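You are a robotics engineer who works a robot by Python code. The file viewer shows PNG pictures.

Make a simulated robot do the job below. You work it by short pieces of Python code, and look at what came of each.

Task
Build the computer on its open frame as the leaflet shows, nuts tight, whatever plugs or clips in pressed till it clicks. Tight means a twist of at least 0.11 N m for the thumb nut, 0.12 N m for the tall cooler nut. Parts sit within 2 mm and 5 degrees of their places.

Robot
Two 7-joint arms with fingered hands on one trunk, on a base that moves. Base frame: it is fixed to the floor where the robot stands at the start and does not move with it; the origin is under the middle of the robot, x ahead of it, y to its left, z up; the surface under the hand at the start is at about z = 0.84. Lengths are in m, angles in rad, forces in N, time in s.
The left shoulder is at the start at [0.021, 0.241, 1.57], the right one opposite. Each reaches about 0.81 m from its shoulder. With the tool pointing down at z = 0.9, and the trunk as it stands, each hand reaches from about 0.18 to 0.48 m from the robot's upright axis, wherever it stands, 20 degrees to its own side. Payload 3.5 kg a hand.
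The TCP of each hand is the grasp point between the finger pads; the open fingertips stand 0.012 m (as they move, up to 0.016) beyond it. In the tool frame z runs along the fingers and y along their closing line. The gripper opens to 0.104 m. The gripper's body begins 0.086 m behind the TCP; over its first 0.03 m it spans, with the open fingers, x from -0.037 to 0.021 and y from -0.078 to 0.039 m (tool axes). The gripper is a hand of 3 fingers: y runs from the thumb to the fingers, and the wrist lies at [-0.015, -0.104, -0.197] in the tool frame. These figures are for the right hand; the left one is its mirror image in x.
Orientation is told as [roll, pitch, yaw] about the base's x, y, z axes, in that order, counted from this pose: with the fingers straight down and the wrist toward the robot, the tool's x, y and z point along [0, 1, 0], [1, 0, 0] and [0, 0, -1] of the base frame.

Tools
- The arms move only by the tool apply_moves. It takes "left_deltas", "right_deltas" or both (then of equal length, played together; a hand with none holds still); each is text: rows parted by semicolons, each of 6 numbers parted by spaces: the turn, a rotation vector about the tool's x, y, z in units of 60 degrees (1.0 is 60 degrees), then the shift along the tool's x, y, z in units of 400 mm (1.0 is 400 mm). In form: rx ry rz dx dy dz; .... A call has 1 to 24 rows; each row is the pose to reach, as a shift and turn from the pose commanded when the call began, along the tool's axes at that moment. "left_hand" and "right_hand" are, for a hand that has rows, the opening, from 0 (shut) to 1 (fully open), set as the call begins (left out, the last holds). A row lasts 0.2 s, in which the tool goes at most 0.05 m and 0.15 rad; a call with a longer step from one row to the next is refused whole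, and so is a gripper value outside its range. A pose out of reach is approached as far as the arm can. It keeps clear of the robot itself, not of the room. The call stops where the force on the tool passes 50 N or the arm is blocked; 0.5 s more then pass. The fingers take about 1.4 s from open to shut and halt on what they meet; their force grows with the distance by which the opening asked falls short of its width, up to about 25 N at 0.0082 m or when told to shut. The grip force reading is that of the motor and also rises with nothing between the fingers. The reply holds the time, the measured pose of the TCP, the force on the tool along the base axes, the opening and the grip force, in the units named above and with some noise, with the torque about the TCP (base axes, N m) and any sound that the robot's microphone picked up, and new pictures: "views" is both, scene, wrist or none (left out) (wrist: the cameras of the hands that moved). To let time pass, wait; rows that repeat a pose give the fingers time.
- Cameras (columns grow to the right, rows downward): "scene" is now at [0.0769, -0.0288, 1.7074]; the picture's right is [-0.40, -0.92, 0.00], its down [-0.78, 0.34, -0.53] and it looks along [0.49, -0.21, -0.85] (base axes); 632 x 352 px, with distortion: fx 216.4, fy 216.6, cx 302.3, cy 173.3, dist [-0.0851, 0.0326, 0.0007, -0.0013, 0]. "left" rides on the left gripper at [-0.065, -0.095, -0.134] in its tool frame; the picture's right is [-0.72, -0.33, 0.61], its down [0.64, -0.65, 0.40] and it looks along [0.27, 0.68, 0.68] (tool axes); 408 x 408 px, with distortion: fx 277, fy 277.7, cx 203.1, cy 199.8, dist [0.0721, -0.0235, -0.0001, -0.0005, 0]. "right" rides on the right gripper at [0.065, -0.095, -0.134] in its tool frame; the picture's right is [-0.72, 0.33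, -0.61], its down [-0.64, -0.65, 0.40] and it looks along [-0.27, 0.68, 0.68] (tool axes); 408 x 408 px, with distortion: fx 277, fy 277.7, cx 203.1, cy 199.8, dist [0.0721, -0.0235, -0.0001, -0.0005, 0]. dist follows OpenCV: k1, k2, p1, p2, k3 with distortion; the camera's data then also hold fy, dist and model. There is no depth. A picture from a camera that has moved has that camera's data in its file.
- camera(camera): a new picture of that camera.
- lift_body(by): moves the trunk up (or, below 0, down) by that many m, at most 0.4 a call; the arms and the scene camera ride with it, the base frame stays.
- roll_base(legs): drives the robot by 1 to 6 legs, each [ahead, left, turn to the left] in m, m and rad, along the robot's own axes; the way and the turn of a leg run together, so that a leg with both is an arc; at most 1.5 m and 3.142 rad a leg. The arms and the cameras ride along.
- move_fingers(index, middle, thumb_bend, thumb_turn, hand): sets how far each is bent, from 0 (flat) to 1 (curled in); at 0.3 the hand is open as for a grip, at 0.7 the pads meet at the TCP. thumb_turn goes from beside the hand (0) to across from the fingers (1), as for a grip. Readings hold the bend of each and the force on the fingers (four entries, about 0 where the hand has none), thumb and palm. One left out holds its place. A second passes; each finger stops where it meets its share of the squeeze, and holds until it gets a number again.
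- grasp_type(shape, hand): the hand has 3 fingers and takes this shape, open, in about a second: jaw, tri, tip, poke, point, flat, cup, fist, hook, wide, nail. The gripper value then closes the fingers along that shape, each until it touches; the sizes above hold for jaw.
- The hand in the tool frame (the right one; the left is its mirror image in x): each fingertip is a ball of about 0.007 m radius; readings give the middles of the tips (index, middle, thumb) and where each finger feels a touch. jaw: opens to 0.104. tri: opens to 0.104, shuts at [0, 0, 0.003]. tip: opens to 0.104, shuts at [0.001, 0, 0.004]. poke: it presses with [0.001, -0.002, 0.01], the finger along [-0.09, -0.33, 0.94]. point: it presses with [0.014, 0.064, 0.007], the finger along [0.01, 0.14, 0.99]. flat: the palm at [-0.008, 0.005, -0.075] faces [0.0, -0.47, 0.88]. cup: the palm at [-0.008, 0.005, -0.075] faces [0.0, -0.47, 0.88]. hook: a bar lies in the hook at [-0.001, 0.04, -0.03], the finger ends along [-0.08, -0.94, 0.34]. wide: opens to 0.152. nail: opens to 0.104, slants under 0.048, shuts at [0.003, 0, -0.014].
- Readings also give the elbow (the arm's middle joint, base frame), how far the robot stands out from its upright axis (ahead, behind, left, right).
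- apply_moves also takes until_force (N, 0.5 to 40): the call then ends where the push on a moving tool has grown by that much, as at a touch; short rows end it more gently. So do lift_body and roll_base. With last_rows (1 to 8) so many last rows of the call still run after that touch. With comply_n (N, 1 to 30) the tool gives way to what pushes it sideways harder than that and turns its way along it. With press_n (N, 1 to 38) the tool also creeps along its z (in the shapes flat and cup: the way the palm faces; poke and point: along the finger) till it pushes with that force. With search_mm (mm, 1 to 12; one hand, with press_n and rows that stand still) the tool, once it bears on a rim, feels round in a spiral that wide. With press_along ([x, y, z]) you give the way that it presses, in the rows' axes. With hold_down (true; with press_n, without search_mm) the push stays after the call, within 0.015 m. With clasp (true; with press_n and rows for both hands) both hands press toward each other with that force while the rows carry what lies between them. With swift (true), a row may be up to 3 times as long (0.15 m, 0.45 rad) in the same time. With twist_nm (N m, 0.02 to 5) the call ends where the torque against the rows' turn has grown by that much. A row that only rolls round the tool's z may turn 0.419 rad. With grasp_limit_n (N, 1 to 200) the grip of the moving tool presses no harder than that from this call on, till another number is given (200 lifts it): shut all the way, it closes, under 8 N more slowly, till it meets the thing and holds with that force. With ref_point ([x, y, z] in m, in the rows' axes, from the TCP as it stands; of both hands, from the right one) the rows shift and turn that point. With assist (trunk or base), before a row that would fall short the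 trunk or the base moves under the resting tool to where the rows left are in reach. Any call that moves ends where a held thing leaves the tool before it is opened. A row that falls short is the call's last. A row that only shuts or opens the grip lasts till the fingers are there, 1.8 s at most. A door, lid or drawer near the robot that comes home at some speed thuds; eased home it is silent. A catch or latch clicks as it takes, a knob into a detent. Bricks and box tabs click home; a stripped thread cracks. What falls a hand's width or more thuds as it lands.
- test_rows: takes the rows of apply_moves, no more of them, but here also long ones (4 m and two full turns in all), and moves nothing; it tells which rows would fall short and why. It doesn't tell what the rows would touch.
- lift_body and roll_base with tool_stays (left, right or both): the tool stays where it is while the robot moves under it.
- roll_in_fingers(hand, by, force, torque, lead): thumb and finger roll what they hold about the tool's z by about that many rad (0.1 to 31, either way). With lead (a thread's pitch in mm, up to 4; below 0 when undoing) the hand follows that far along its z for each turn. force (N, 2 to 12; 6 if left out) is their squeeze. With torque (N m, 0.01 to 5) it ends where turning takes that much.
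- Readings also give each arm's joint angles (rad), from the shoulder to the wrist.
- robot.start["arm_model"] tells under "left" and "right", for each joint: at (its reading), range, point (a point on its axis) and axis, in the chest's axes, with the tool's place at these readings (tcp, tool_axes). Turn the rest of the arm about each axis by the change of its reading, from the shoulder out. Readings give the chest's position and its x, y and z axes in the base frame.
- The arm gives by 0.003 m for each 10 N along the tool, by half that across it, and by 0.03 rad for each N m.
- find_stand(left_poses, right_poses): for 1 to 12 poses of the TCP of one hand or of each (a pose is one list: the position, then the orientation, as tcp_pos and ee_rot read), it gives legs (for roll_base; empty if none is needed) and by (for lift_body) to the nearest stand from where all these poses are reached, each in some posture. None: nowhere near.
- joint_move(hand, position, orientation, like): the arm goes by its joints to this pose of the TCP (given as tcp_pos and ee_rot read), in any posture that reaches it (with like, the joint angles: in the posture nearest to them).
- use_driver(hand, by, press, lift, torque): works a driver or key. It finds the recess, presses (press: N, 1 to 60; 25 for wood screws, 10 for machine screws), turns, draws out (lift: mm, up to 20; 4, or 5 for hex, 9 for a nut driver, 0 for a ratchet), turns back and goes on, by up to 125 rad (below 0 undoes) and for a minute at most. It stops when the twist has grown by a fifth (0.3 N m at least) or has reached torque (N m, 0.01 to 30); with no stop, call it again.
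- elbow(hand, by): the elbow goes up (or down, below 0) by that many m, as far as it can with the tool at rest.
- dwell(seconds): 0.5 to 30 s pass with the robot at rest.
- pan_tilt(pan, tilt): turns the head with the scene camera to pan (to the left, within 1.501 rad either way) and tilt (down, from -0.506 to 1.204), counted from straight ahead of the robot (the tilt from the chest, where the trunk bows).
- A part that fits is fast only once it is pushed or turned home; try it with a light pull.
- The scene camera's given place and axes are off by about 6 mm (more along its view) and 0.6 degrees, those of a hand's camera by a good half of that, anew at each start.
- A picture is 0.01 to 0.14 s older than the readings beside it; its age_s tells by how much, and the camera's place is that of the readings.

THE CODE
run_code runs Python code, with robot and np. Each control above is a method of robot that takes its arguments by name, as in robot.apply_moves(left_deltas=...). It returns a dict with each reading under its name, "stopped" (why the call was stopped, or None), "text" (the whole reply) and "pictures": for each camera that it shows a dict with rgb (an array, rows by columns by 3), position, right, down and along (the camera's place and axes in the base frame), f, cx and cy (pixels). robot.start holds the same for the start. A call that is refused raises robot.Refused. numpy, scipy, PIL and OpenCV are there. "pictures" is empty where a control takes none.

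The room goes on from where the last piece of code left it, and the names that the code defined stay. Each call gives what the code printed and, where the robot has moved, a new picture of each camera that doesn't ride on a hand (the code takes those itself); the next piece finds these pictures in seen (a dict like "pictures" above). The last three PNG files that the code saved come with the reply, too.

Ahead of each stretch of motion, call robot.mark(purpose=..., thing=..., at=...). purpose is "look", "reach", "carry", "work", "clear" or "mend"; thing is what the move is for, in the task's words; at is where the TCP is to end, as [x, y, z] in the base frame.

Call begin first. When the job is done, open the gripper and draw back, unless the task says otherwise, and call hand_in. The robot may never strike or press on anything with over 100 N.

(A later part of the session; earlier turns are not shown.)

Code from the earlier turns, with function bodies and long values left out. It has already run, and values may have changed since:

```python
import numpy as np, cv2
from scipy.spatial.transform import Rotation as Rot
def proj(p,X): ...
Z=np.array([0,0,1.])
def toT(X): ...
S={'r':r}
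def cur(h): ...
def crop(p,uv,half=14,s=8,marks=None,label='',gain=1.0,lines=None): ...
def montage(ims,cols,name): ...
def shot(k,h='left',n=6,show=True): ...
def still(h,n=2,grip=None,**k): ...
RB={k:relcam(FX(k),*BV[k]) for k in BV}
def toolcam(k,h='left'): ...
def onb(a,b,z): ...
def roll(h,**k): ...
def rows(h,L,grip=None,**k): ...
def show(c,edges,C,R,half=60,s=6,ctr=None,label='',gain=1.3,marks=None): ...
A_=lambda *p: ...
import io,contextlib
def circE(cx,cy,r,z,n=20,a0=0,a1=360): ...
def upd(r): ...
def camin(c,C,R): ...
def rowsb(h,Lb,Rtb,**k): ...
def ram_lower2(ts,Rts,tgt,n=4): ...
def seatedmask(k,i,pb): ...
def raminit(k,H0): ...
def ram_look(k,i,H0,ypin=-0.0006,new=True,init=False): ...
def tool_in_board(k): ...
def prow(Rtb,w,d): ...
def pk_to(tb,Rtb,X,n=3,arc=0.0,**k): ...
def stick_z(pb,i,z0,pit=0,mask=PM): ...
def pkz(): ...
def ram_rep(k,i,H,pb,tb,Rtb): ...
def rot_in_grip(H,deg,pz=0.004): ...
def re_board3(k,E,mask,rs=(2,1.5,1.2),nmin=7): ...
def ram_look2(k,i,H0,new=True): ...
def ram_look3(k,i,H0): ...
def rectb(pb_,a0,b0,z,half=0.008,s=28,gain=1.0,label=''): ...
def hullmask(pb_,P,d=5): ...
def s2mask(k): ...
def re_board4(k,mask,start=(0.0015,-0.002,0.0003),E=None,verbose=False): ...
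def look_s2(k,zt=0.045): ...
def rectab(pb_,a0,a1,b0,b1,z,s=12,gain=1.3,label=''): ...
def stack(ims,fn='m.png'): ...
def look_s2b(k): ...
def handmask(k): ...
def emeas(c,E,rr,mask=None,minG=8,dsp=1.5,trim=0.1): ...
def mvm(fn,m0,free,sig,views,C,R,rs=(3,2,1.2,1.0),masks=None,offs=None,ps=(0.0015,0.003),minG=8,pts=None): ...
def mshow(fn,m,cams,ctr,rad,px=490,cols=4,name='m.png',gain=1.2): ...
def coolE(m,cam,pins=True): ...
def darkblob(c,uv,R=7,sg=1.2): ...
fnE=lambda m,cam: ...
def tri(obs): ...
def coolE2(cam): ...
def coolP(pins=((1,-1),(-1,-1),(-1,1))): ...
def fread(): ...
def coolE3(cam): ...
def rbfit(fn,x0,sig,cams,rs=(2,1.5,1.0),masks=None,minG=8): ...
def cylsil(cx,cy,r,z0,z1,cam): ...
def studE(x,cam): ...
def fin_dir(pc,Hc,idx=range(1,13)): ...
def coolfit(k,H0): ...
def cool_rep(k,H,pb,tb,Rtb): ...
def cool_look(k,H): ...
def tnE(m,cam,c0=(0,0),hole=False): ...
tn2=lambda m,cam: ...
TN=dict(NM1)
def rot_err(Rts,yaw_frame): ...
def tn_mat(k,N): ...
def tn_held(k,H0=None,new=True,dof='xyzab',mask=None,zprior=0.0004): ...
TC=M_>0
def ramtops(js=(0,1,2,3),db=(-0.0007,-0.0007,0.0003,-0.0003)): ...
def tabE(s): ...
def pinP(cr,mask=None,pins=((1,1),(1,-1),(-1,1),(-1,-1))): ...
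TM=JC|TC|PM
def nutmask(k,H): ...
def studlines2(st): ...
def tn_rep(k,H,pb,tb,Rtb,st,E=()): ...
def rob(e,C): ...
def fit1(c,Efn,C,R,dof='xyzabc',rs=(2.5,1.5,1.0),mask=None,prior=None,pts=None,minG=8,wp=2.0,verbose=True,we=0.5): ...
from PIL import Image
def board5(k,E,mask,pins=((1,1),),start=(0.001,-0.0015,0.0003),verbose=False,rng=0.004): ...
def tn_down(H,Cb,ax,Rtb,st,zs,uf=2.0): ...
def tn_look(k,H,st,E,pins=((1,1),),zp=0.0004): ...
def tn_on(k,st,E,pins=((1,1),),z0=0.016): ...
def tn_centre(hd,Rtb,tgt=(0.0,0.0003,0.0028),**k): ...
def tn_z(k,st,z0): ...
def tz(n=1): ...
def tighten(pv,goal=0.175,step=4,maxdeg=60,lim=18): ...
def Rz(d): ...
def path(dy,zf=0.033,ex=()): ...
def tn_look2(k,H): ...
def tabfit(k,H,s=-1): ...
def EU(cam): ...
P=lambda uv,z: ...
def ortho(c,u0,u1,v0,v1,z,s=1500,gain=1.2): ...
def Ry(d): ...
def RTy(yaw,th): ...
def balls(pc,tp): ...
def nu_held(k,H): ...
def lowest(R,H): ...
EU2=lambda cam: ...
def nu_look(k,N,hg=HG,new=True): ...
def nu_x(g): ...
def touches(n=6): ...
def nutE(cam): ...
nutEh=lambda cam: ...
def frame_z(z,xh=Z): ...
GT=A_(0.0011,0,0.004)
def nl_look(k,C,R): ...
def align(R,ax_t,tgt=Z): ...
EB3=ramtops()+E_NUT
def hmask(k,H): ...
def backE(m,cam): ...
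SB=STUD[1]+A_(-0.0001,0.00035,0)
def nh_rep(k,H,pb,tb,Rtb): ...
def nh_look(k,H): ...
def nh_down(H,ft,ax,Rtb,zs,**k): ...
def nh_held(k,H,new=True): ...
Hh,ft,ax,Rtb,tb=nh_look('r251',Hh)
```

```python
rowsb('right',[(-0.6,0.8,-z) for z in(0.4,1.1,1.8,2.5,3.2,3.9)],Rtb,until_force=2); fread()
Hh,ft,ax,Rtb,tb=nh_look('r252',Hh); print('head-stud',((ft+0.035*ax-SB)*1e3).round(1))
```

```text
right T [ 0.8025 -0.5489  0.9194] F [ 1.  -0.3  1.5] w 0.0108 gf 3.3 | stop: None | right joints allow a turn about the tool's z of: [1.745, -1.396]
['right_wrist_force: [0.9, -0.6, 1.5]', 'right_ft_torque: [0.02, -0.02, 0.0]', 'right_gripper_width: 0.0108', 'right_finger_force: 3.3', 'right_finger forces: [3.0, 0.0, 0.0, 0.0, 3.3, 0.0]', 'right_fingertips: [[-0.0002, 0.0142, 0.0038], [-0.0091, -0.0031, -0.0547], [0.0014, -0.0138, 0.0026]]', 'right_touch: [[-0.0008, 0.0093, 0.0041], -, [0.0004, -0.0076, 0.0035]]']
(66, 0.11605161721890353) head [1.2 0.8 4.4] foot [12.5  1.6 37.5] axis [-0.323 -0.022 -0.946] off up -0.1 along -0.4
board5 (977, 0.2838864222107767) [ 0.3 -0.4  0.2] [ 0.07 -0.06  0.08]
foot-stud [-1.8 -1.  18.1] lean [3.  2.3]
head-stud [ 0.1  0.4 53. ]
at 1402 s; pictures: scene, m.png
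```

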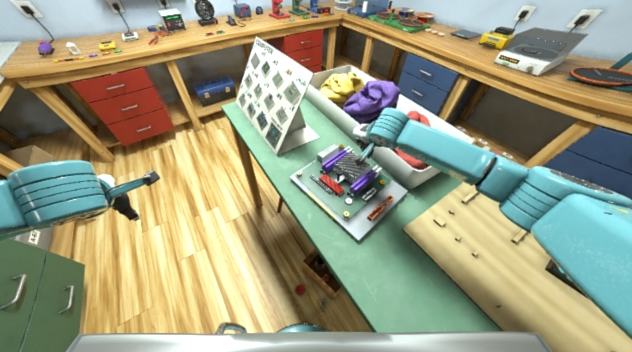

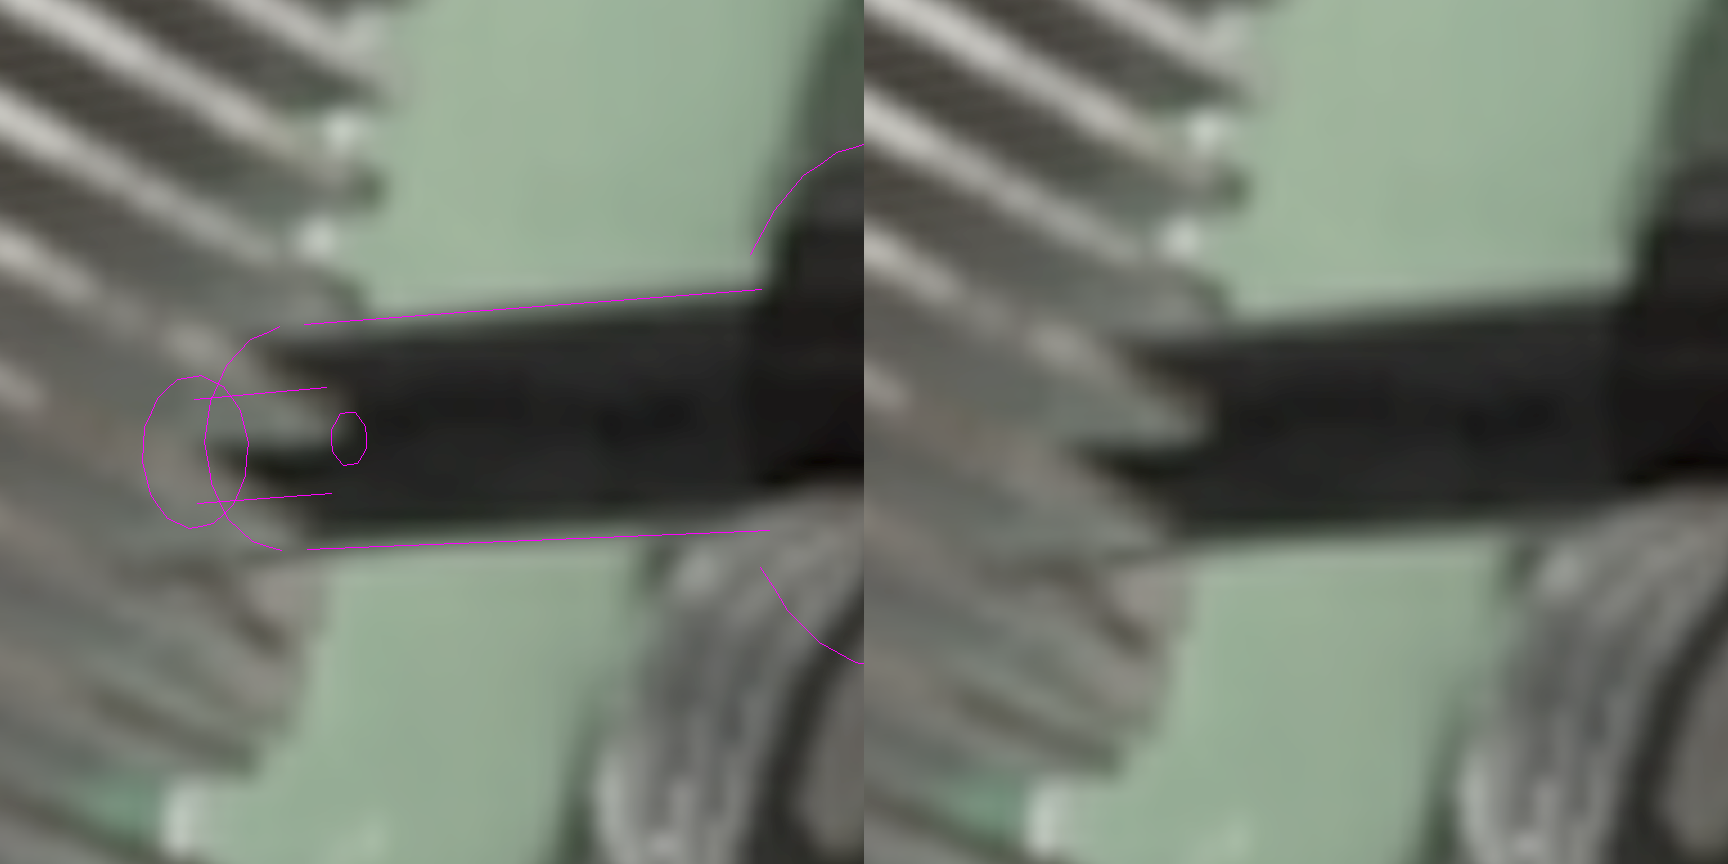

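```python
zt=Rtb[:,2]; w=np.cross(zt,-Z); s=np.linalg.norm(w); w=Rtb.T@(w/s*np.degrees(np.arcsin(s))); print(w.round(1))
robot.mark(purpose='work',thing='second tall cooler nut',at=list(onb(SB[0],SB[1],0.056)))
rows('right',[(*(w*t),*(Rtb.T@A_(0,0,-0.0004)*t)) for t in(0.12,0.3,0.5,0.7,0.88,1,1)],ref_point=list(Hh[0])); fread()
def tn_on2(k,z0=0.017,S_=None,E=None):
    S_=SB if S_ is None else S_
    shot(k,'right',n=8,show=False); pb,tb,Rtb=board5(k,E or EB3,TM|nutmask(k,Hn0),pins=(),start=(0.001,0.0003,0.0008),rng=0.005)
    def En(cam):
        a0=np.degrees(np.arctan2(cam[1],cam[0])); m=TN
        return circE(0,0,m['rh'],m['zt']-0.0002,20)+cylsil(0,0,m['rs'],0.001,0.018,cam)+circE(0,0,m['rs'],0.0002,6,a0-85,a0+85)
    C,R=fit1(pb,En,S_+A_(0,0,z0),np.eye(3),'xyzab',rs=(3.5,2,1.2,1.0),prior=[0.0002,0.0002,0.003,0.01,0.01],mask=TC,minG=12,verbose=False)
    hd=Rtb.T@(C+R@A_(0,0,0.035)-tb); print('nut foot',((C-S_)*1e3).round(1),fit1.q,'lean',np.degrees(R[:2,2]).round(1),'head in tool',(hd*1e3).round(1),'tool z %.1f'%(tb[2]*1e3),'tool lean',np.degrees(Rtb[:2,2]).round(1))
    montage([show(pb,En(camin(pb,C,R)),C,R,40,10,ctr=(0,0,0.02),gain=1.6),crop(pb,proj(pb,C+A_(0,0,0.02)),40,10,gain=2.0)],2,'m.png'); return C,hd,tb,Rtb
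Hn0=(A_(0.0003,0,0.0385),np.diag([1.,-1,-1]))
C,hd,tb,Rtb=tn_on2('r253',0.018)
```

```text
[ 2.  20.9 -0. ]
right T [ 0.7996 -0.5496  0.918 ] F [ 0.4 -0.5 -0.4] w 0.014 gf 3.0 | stop: None | right joints allow a turn about the tool's z of: [1.745, -1.047]
['right_wrist_force: [0.2, -0.6, -0.4]', 'right_ft_torque: [-0.03, 0.07, -0.02]', 'right_gripper_width: 0.014', 'right_finger_force: 3.0', 'right_finger forces: [3.6, 0.1, 0.1, 0.0, 3.0, 0.0]', 'right_fingertips: [[-0.0002, 0.0142, 0.0038], [-0.0085, -0.003, -0.0548], [0.0014, -0.0138, 0.0026]]', 'right_touch: [[0.0006, 0.0097, 0.0048], -, [0.0009, -0.008, 0.0027]]']
board5 (989, 0.2600450898547393) [ 0.5 -0.1  0.9] [ 0.09 -0.01  0.13]
nut foot [-0.   0.  18.2] (41, 0.10077158873277761) lean [0.1 0.1] head in tool [1.6 1.3 3.5] tool z 56.6 tool lean [0. 0.]
at 1403 s; pictures: scene, m.png
```

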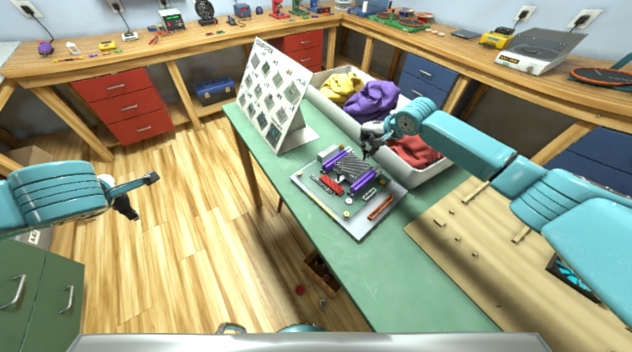

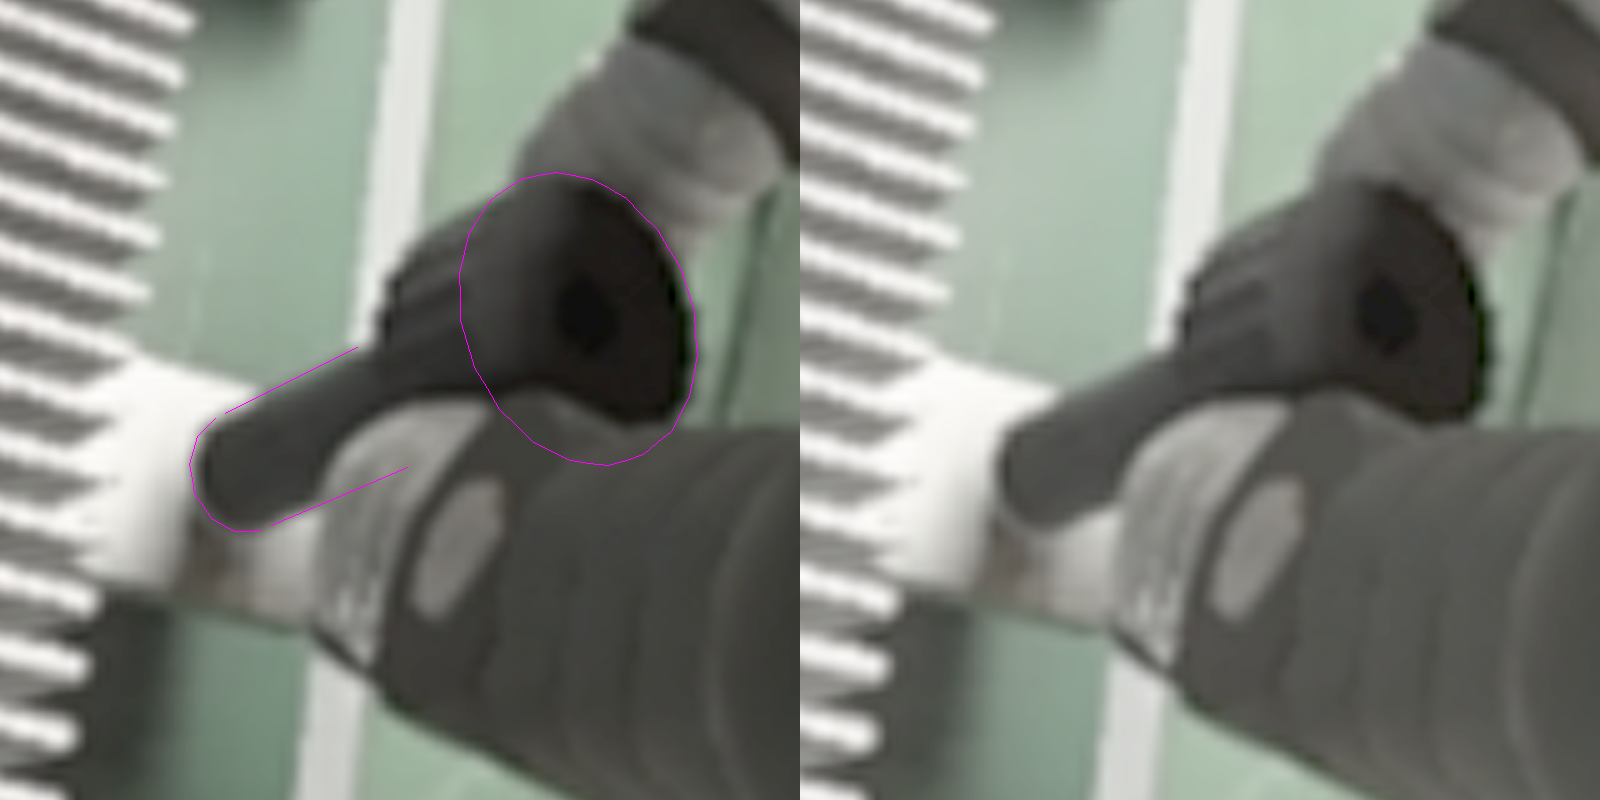

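```python
r=roll('right',by=7,force=7); print([l for l in r['text'].split('\n') if 'roll' in l or 'slip' in l or 'stroke' in l])
C,hd,tb,Rtb=tn_on2('r254',0.017)
```

```text
right T [ 0.7994 -0.5494  0.918 ] F [-0.3 -1.   0.2] w 0.022 gf 0.0 | stop: None | fingers rolled: 7.034 / strokes: 10
  tips [[0.0037, 0.0173, 0.0036], [-0.0085, -0.002, -0.0482], [-0.0019, -0.018, 0.0036]] forces [0.1, 0.0, 0.1, 0.1, 0.0, 0.1] torque [-0.01  0.02  0.02]
  t 1424.0
['fingers rolled: 7.034', 'strokes: 10']
board5 (989, 0.29519351566383834) [ 0.7 -0.2  0.9] [0.04 0.03 0.06]
nut foot [-0.1  0.1 17.4] (43, 0.12220470612453363) lean [-0.1  0.1] head in tool [1.8 1.3 4.3] tool z 56.7 tool lean [0.  0.1]
at 1424 s; pictures: scene, m.png
```

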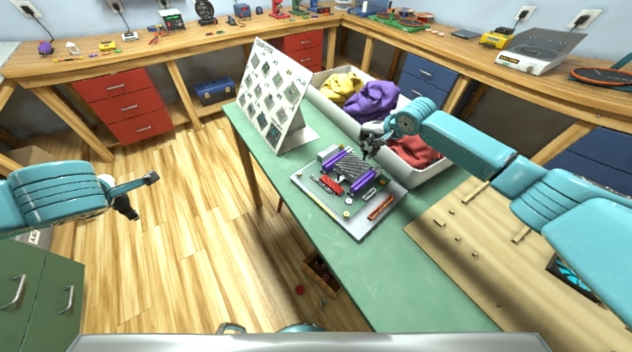

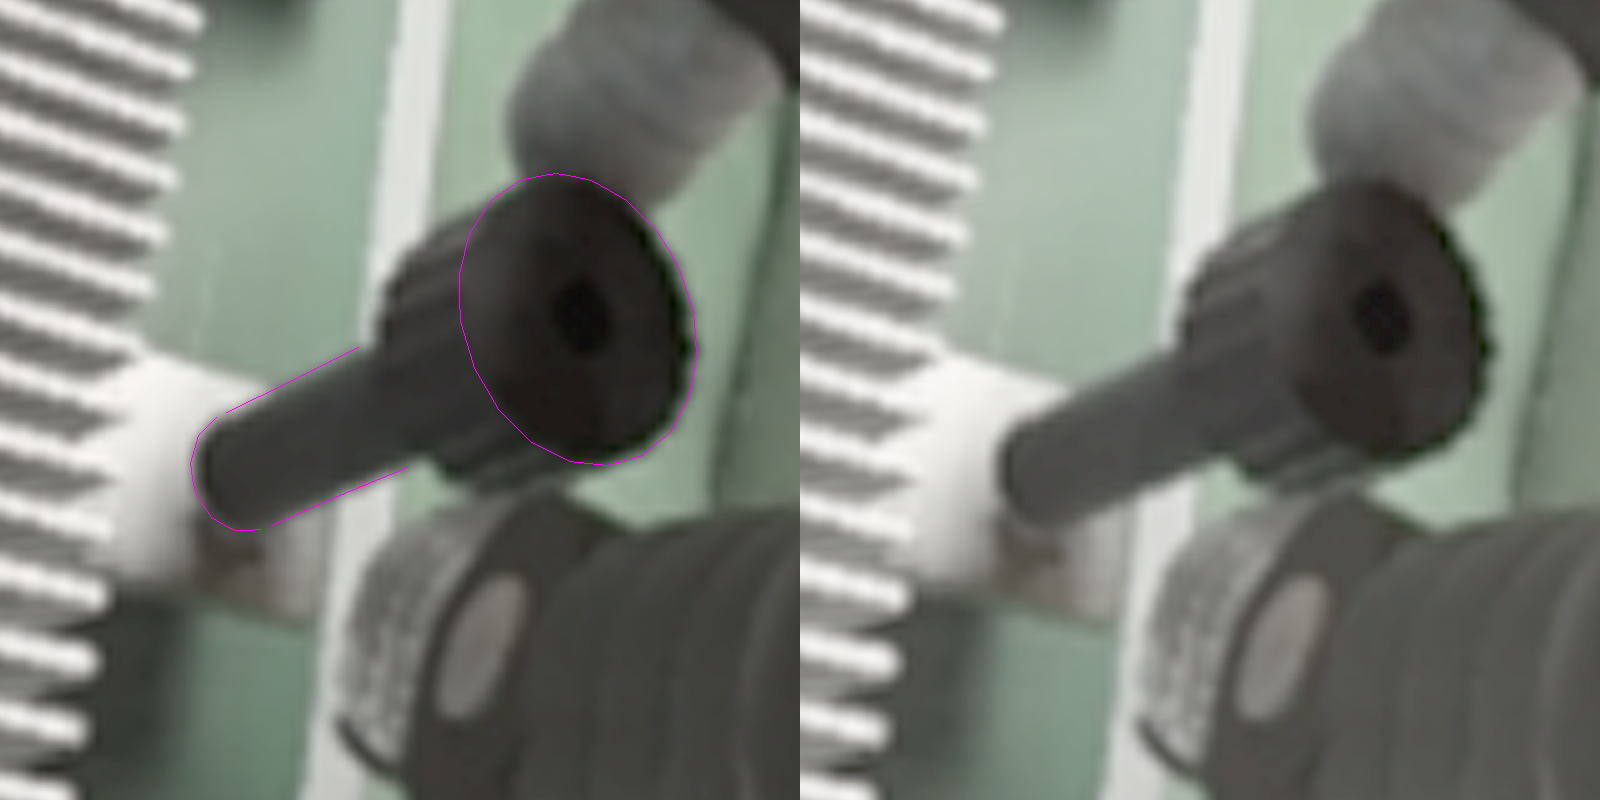

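```python
rows('right',[(0,0,0,0.0006,0.0006,0.0016)]*2)
r=roll('right',by=7,force=7); C,hd,tb,Rtb=tn_on2('r255',0.0165)
if 'slip' not in r['text'] and abs(hd[0]-0.001)<0.002 and hd[2]<0.005:
    r=roll('right',by=7,force=7); C,hd,tb,Rtb=tn_on2('r256',0.0157)
```

```text
right T [ 0.8018 -0.5494  0.9164] F [-0.1  0.6 -0.5] w 0.0223 gf 0.0 | stop: None | right joints allow a turn about the tool's z of: [1.745, -1.047]
right T [ 0.8009 -0.5494  0.9182] F [ 0.6 -0.5 -0.5] w 0.0158 gf 0.2 | stop: None | fingers rolled: 7.086 / strokes: 10
  tips [[0.006, 0.0159, 0.0052], [-0.0085, -0.0037, -0.0514], [-0.0057, -0.017, 0.0027]] forces [0.0, 0.0, 0.1, 0.0, 0.0, 0.0] torque [-0.01  0.01  0.04]
  t 1447.4
board5 (991, 0.20846108136115307) [0.  0.1 1.4] [0.08 0.02 0.08]
nut foot [-0.1  0.1 16.3] (43, 0.09256203347966327) lean [-0.1  0.5] head in tool [0.5 0.4 3.4] tool z 54.8 tool lean [-0.1  0. ]
right T [ 0.8009 -0.5494  0.9184] F [ 0.4 -0.4  0.1] w 0.0173 gf 0.1 | stop: None | fingers rolled: 7.034 / strokes: 10
  tips [[0.0058, 0.0163, 0.0039], [-0.0095, -0.0034, -0.0512], [-0.0057, -0.017, 0.0027]] forces [0.1, 0.0, 0.1, 0.0, 0.1, 0.0] torque [-0.01 -0.    0.01]
  t 1469.9
board5 (991, 0.21252933758162243) [0.1 0.1 1.3] [0.06 0.02 0.07]
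nut foot [-0.1  0.1 15.5] (40, 0.10888674763281969) lean [-0.1  0.3] head in tool [0.5 0.4 4.4] tool z 54.9 tool lean [-0.1  0. ]
at 1470 s; pictures: scene, m.png
```

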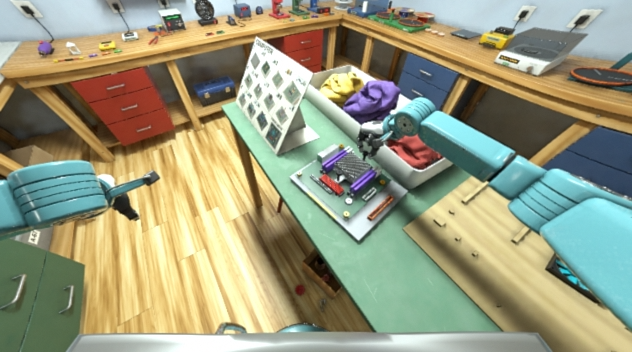

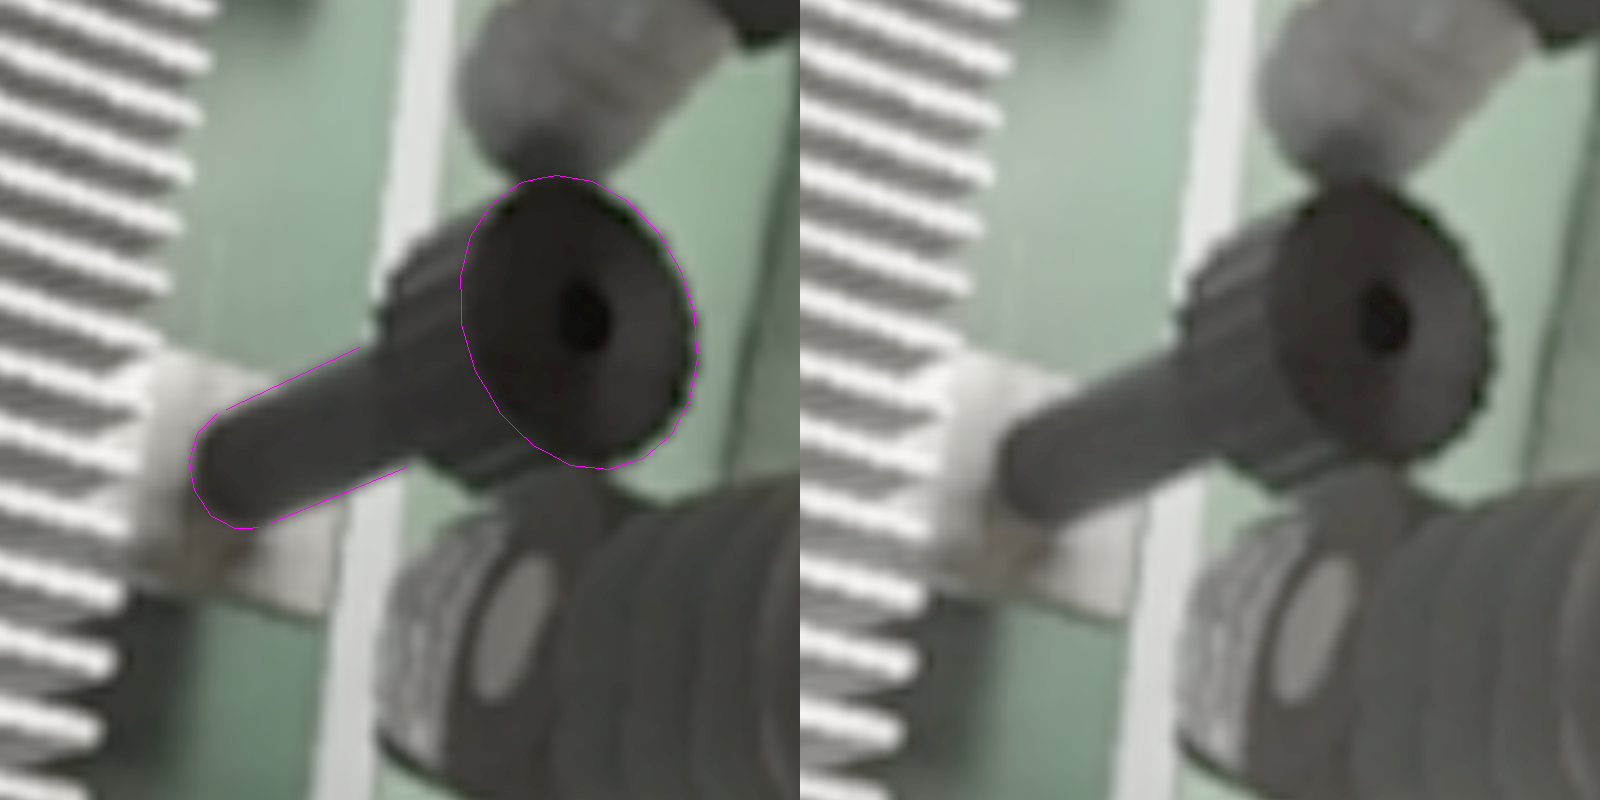

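```python
rows('right',[(0,0,0,-0.0002,0,0.0012)]*2)
r=roll('right',by=7,force=11); print([l for l in r['text'].split('\n') if 'roll' in l or 'slip' in l or 'stroke' in l or 'N m' in l])
C,hd,tb,Rtb=tn_on2('r257',0.015)
```

```text
right T [ 0.8001 -0.5486  0.9151] F [-0.2  0.   0.7] w 0.0189 gf 0.1 | stop: None | right joints allow a turn about the tool's z of: [1.745, -1.047]
right T [ 0.7999 -0.5487  0.9148] F [-0.1  0.4  0.4] w 0.0211 gf 0.0 | stop: it turns too hard, or the strokes slip, at about 0.16 N m | fingers rolled: 1.222 / strokes: 2 / stopped: it turns too hard, or the strokes slip, at about 0.16 N m
  tips [[-0.0004, 0.0181, 0.004], [-0.0087, -0.0029, -0.0498], [0.0012, -0.019, 0.0027]] forces [0.0, 0.0, 0.0, 0.1, 0.1, 0.0] torque [0.   0.   0.06]
  t 1477.6
['fingers rolled: 1.222', 'strokes: 2', 'stopped: it turns too hard, or the strokes slip, at about 0.16 N m']
board5 (1012, 0.21155979473863468) [0.4 0.9 1. ] [ 0.06 -0.    0.04]
nut foot [-0.1  0.  15.4] (38, 0.09715898470121435) lean [0.1 0.2] head in tool [0.6 1.  3. ] tool z 53.4 tool lean [0.  0.1]
at 1478 s; pictures: scene, m.png
```

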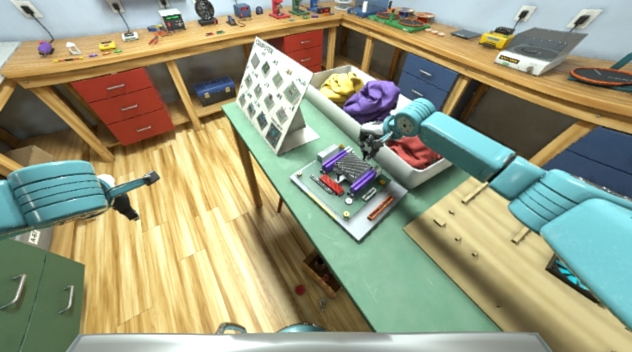

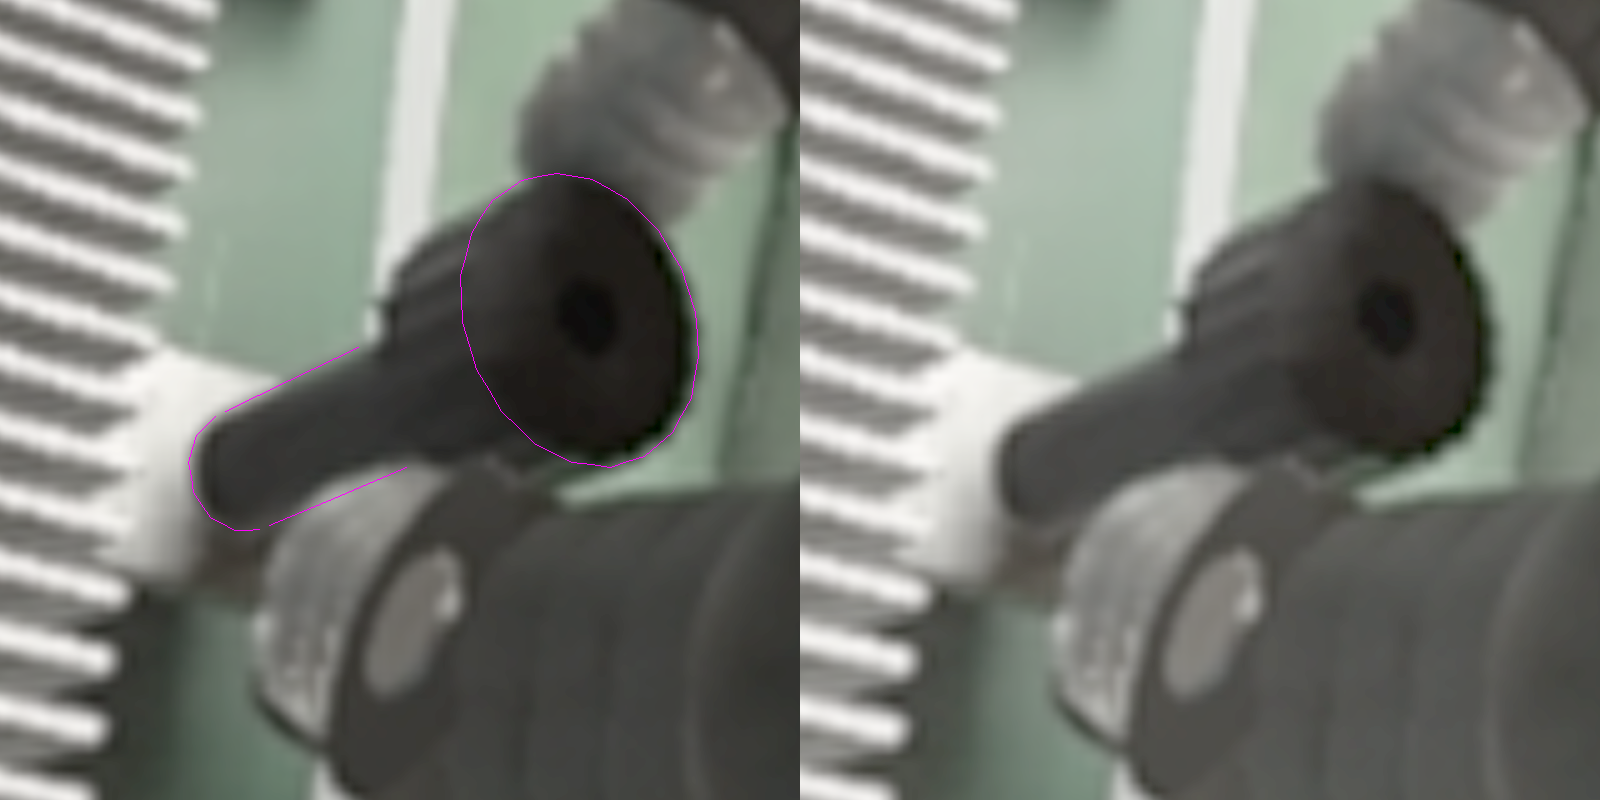

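```python
upd(robot.grasp_type(shape='jaw',hand='right'))
JT=A_(-0.0020,0.0018,0.0032); d=hd-JT
rows('right',[(0,0,0,*(d*t)) for t in(0.5,1,1,1,1)],grip=0.26); fread()
C,hd,tb,Rtb=tn_on2('r258',0.0153)
```

```text
right T [ 0.8051 -0.5489  0.9159] F [ 1.   0.1 -0.1] w 0.0287 gf 1.2 | stop: None | right joints allow a turn about the tool's z of: [1.92, -1.047]
['right_wrist_force: [1.0, -0.2, -0.1]', 'right_mean force: [-0.05, -0.09, -0.1]', 'right_ft_torque: [0.02, 0.01, 0.01]', 'right_gripper_width: 0.0287', 'right_finger_force: 1.2', 'right_finger forces: [0.1, 0.1, 0.0, 0.0, 0.1, 0.1]', 'right_fingertips: [[0.0055, 0.0199, 0.0042], [-0.0114, 0.0205, 0.0042], [-0.0004, -0.0227, 0.0028]]']
board5 (1020, 0.22529597124580575) [ 0.2 -0.2  0.6] [0.05 0.05 0.13]
nut foot [-0.1  0.1 15.6] (39, 0.1097094106289545) lean [-0.2  0.4] head in tool [-2.2  2.1  4. ] tool z 54.6 tool lean [-0.1  0. ]
at 1480 s; pictures: scene, m.png
```

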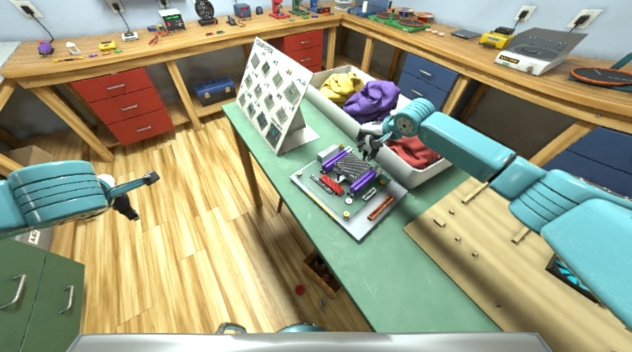

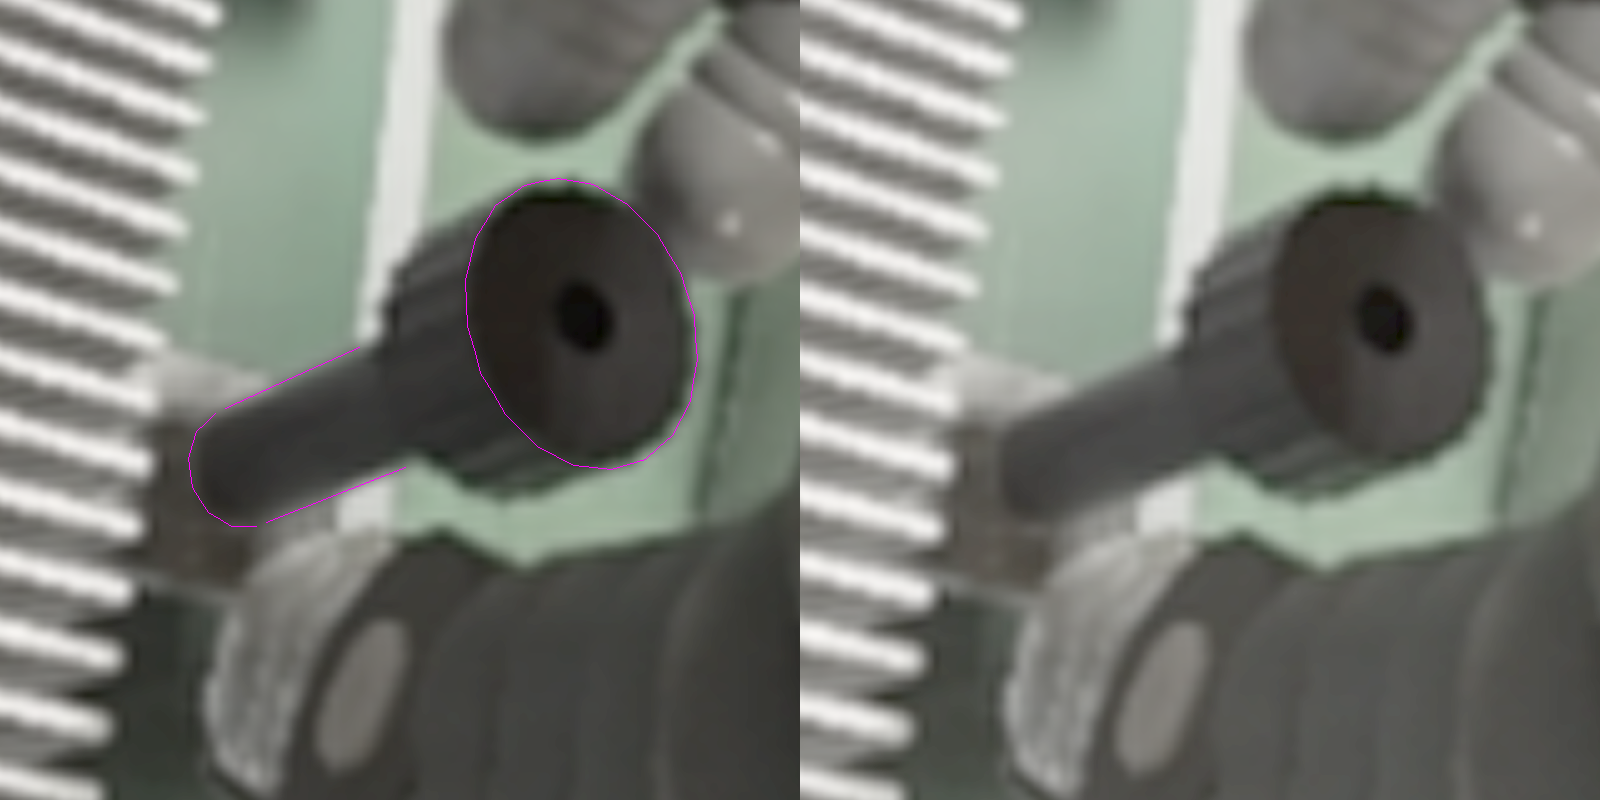

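```python
def tzn(pv,n=1):
    L=[]
    for j in range(n):
        r=S['r'] if j==0 else upd(robot.apply_moves(right_deltas='0 0 0 0 0 0'))
        R=cur('right')[1]; t=R.T@np.array(r['right_ft_torque']); F=R.T@np.array(r['right_wrist_force']); L.append(-(t[2]-(pv[0]*F[1]-pv[1]*F[0])))
    return np.array(L)
def tighten3(pv,goal=0.17,step=4,maxdeg=48,lim=15,close=True):
    if close:
        r=still('right',3,grip=0.0,grasp_limit_n=lim); fread()
    tp0=np.array(S['r']['right_fingertips']); done=0; L=[]
    while done<maxdeg:
        with contextlib.redirect_stdout(io.StringIO()): r=rows('right',[(0,0,step/2,0,0,0),(0,0,step,0,0,0)],ref_point=list(pv))
        done+=step; t=tzn(pv)
        if t[0]>goal-0.035: t=tzn(pv,4)
        L.append(t.mean()); r=S['r']; tp=np.array(r['right_fingertips']); F=cur('right')[1].T@np.array(r['right_wrist_force']); ff=r['right_finger forces']
        print('  deg',done,'tq %.3f'%t.mean(),len(t),'F',F.round(1),(tp[:,:2]*1e3).round(1).tolist(),ff)
        if r['stopped'] or (len(t)>1 and t.mean()>goal) or abs(tp-tp0)[:,0].max()>0.0065 or np.hypot(*F[:2])>5.5 or ff[4]<4: break
    return L
L=tighten3((hd[0],hd[1],0.004))
```

```text
right T [ 0.8052 -0.5494  0.9158] F [-0.4 -1.8 -0.2] w 0.0097 gf 10.5 | stop: None | right joints allow a turn about the tool's z of: [1.92, -1.047]
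['right_wrist_force: [-1.0, -1.6, -0.2]', 'right_mean force: [-0.35, -1.01, 0.09]', 'right_ft_torque: [-0.03, 0.0, 0.01]', 'right_gripper_width: 0.0097', 'right_finger_force: 10.5', 'right_finger forces: [6.6, 3.6, 0.0, 0.1, 9.2, 0.0]', 'right_fingertips: [[0.0076, 0.0103, 0.0041], [-0.0108, 0.0118, 0.0042], [0.0007, -0.0121, 0.0019]]', 'right_touch: [[0.0034, 0.0075, 0.0036], [-0.007, 0.008, 0.0046], [0.0001, -0.0066, 0.0014]]']
  deg 4 tq -0.031 1 F [-0.2  0.5 -0.3] [[6.5, 10.0], [-12.3, 10.9], [0.1, -13.4]] [6.2, 3.0, 0.1, 0.0, 8.6, 0.0]
  deg 8 tq 0.008 1 F [ 0.7  0.4 -0. ] [[6.5, 10.0], [-12.3, 10.9], [-1.3, -13.1]] [6.4, 3.5, 0.0, 0.0, 8.9, 0.0]
  deg 12 tq 0.075 1 F [2.  0.1 0.2] [[6.5, 10.0], [-12.3, 10.9], [-1.3, -13.1]] [8.3, 3.1, 0.0, 0.0, 9.1, 0.0]
  deg 16 tq 0.089 1 F [ 2.1 -1.6 -0.6] [[5.8, 9.3], [-11.4, 11.1], [-0.9, -12.4]] [13.4, 5.5, 0.0, 0.0, 13.9, 0.1]
  deg 20 tq 0.086 1 F [ 5.3  1.4 -0. ] [[4.8, 7.3], [-11.4, 11.2], [6.3, -8.7]] [9.5, 6.5, 0.0, 0.0, 10.2, 0.1]
at 1486 s; pictures: scene
```

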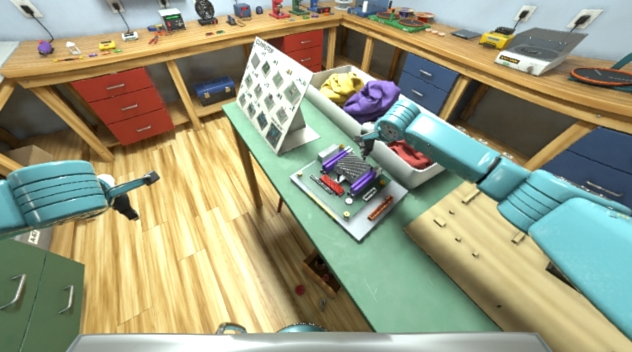

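```python
fread(); C,hd,tb,Rtb=tn_on2('r259',0.0153); print(toT(cur('right')[0]))
```

```text
['right_wrist_force: [2.3, -5.0, 0.0]', 'right_ft_torque: [-0.02, 0.03, 0.1]', 'right_gripper_width: 0.0093', 'right_finger_force: 14.9', 'right_finger forces: [9.5, 6.5, 0.0, 0.0, 10.2, 0.1]', 'right_fingertips: [[0.0048, 0.0073, 0.0034], [-0.0114, 0.0112, 0.0041], [0.0063, -0.0087, 0.0023]]', 'right_touch: [[0.0018, 0.0051, 0.0035], [-0.009, 0.0078, 0.004], [0.0039, -0.0056, 0.0012]]']
board5 (670, 0.2815653858840387) [ 0.2 -0.7  1.5] [ 0.09 -0.01  0.02]
nut foot [-0.1  0.1 15.8] (25, 0.24649977700498749) lean [-0.3  0.9] head in tool [-5.1  0.2  3.4] tool z 54.3 tool lean [-0.1 -0. ]
[ 0.8063 -0.5531  0.9148]
at 1486 s; pictures: m.png
```

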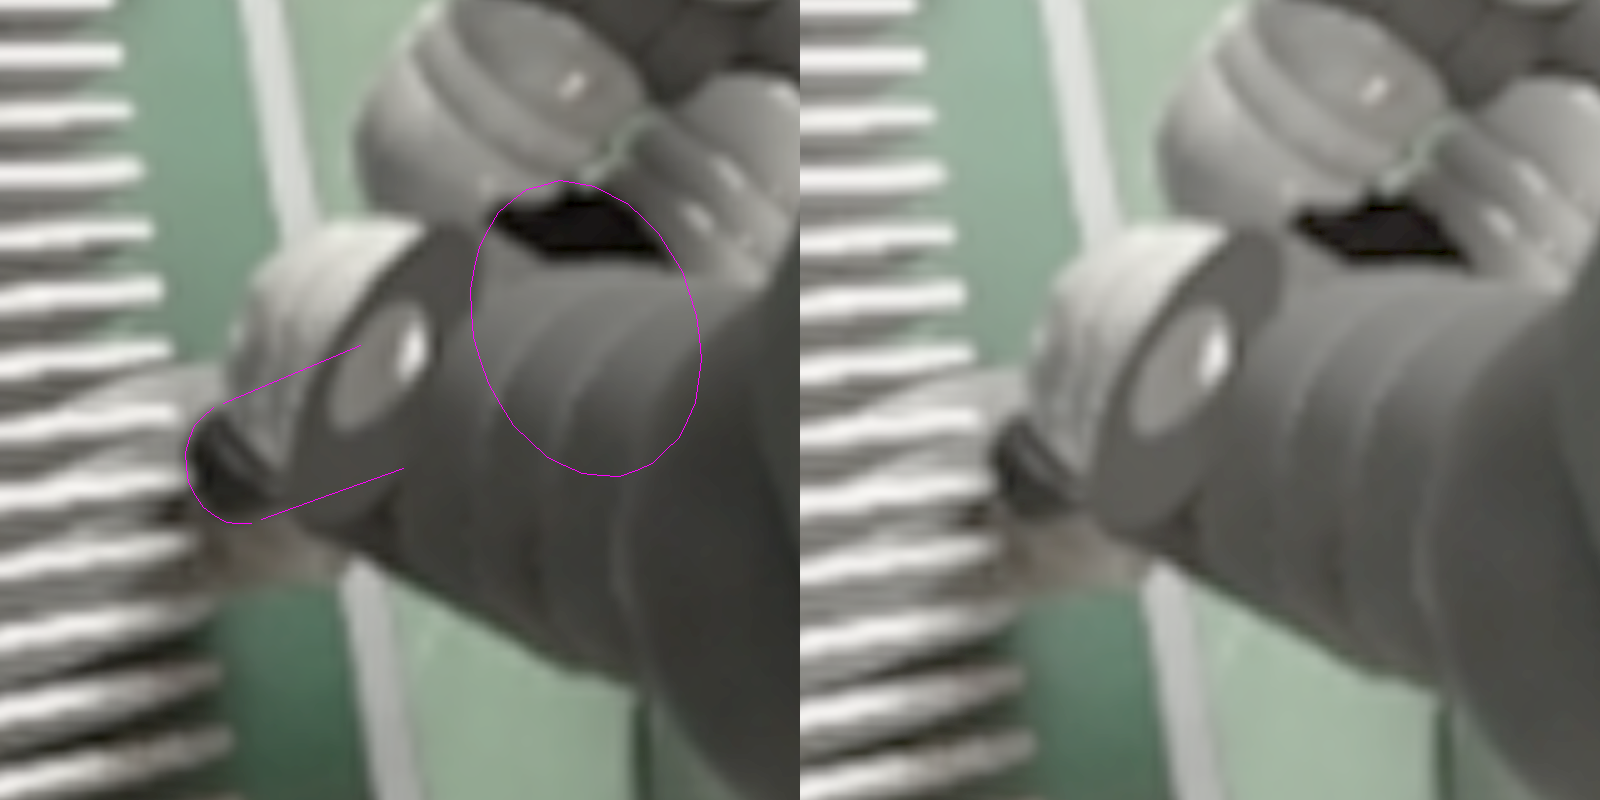

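```python
still('right',2,grip=0.24)
JT=A_(-0.0012,0.0014,0.0034); pv=A_(-0.0048,0.0004,0.0034)
# turn back about the nut's axis and bring JT onto it
Rz_=Rot.from_euler('z',-20,degrees=True).as_matrix(); d=Rz_@(pv-JT)
rows('right',[(0,0,-20*t,*(d*t)) for t in(0.25,0.55,0.85,1,1)],ref_point=list(pv)); fread()
C,hd,tb,Rtb=tn_on2('r260',0.0153)
def knurl(k,S_,zt=0.0553,s=40):
    pb=RB[k]; a0=np.arctan2(*(pb['position']-S_)[[1,0]]); th=np.radians(np.arange(-20,140,0.25)); zs=np.arange(zt+0.001,zt-0.011,-0.00004)
    X=S_+np.stack([0.0086*np.cos(th)[None]+0*zs[:,None],0.0086*np.sin(th)[None]+0*zs[:,None],zs[:,None]+0*th[None]],-1)
    uv=proj(pb,X.reshape(-1,3)).reshape(*X.shape[:2],2).astype(np.float32); im=cv2.remap(pb['rgb'].astype(np.float32).mean(2),uv[...,0],uv[...,1],cv2.INTER_CUBIC)
    return np.clip((im-15)*3.5,0,255).astype(np.uint8)
Image.fromarray(np.vstack([knurl(k,SB) for k in('r256','r257','r258','r260')])).save('l.png')
```

```text
right T [ 0.8064 -0.551   0.916 ] F [-1.6 -0.8  0.6] w 0.0269 gf 0.1 | stop: None | right joints allow a turn about the tool's z of: [1.396, -1.396]
right T [ 0.8006 -0.5464  0.9154] F [0.2 0.2 0.5] w 0.0269 gf 0.1 | stop: None | right joints allow a turn about the tool's z of: [1.92, -1.047]
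['right_wrist_force: [0.2, 0.1, 0.5]', 'right_ft_torque: [0.02, -0.04, 0.0]', 'right_gripper_width: 0.0269', 'right_finger_force: 0.1', 'right_finger forces: [0.0, 0.1, 0.0, 0.0, 0.0, 0.0]', 'right_fingertips: [[0.0062, 0.0196, 0.0038], [-0.0104, 0.0197, 0.0042], [0.0003, -0.0197, 0.0028]]']
board5 (1011, 0.2678278521271392) [1.  0.8 0.2] [0.08 0.   0.04]
nut foot [-0.1  0.1 15.4] (46, 0.10964692337590776) lean [-0.3  0.3] head in tool [0.7 3.6 4.1] tool z 54.5 tool lean [-0.2  0.1]
at 1489 s; pictures: scene, m.png, l.png
```

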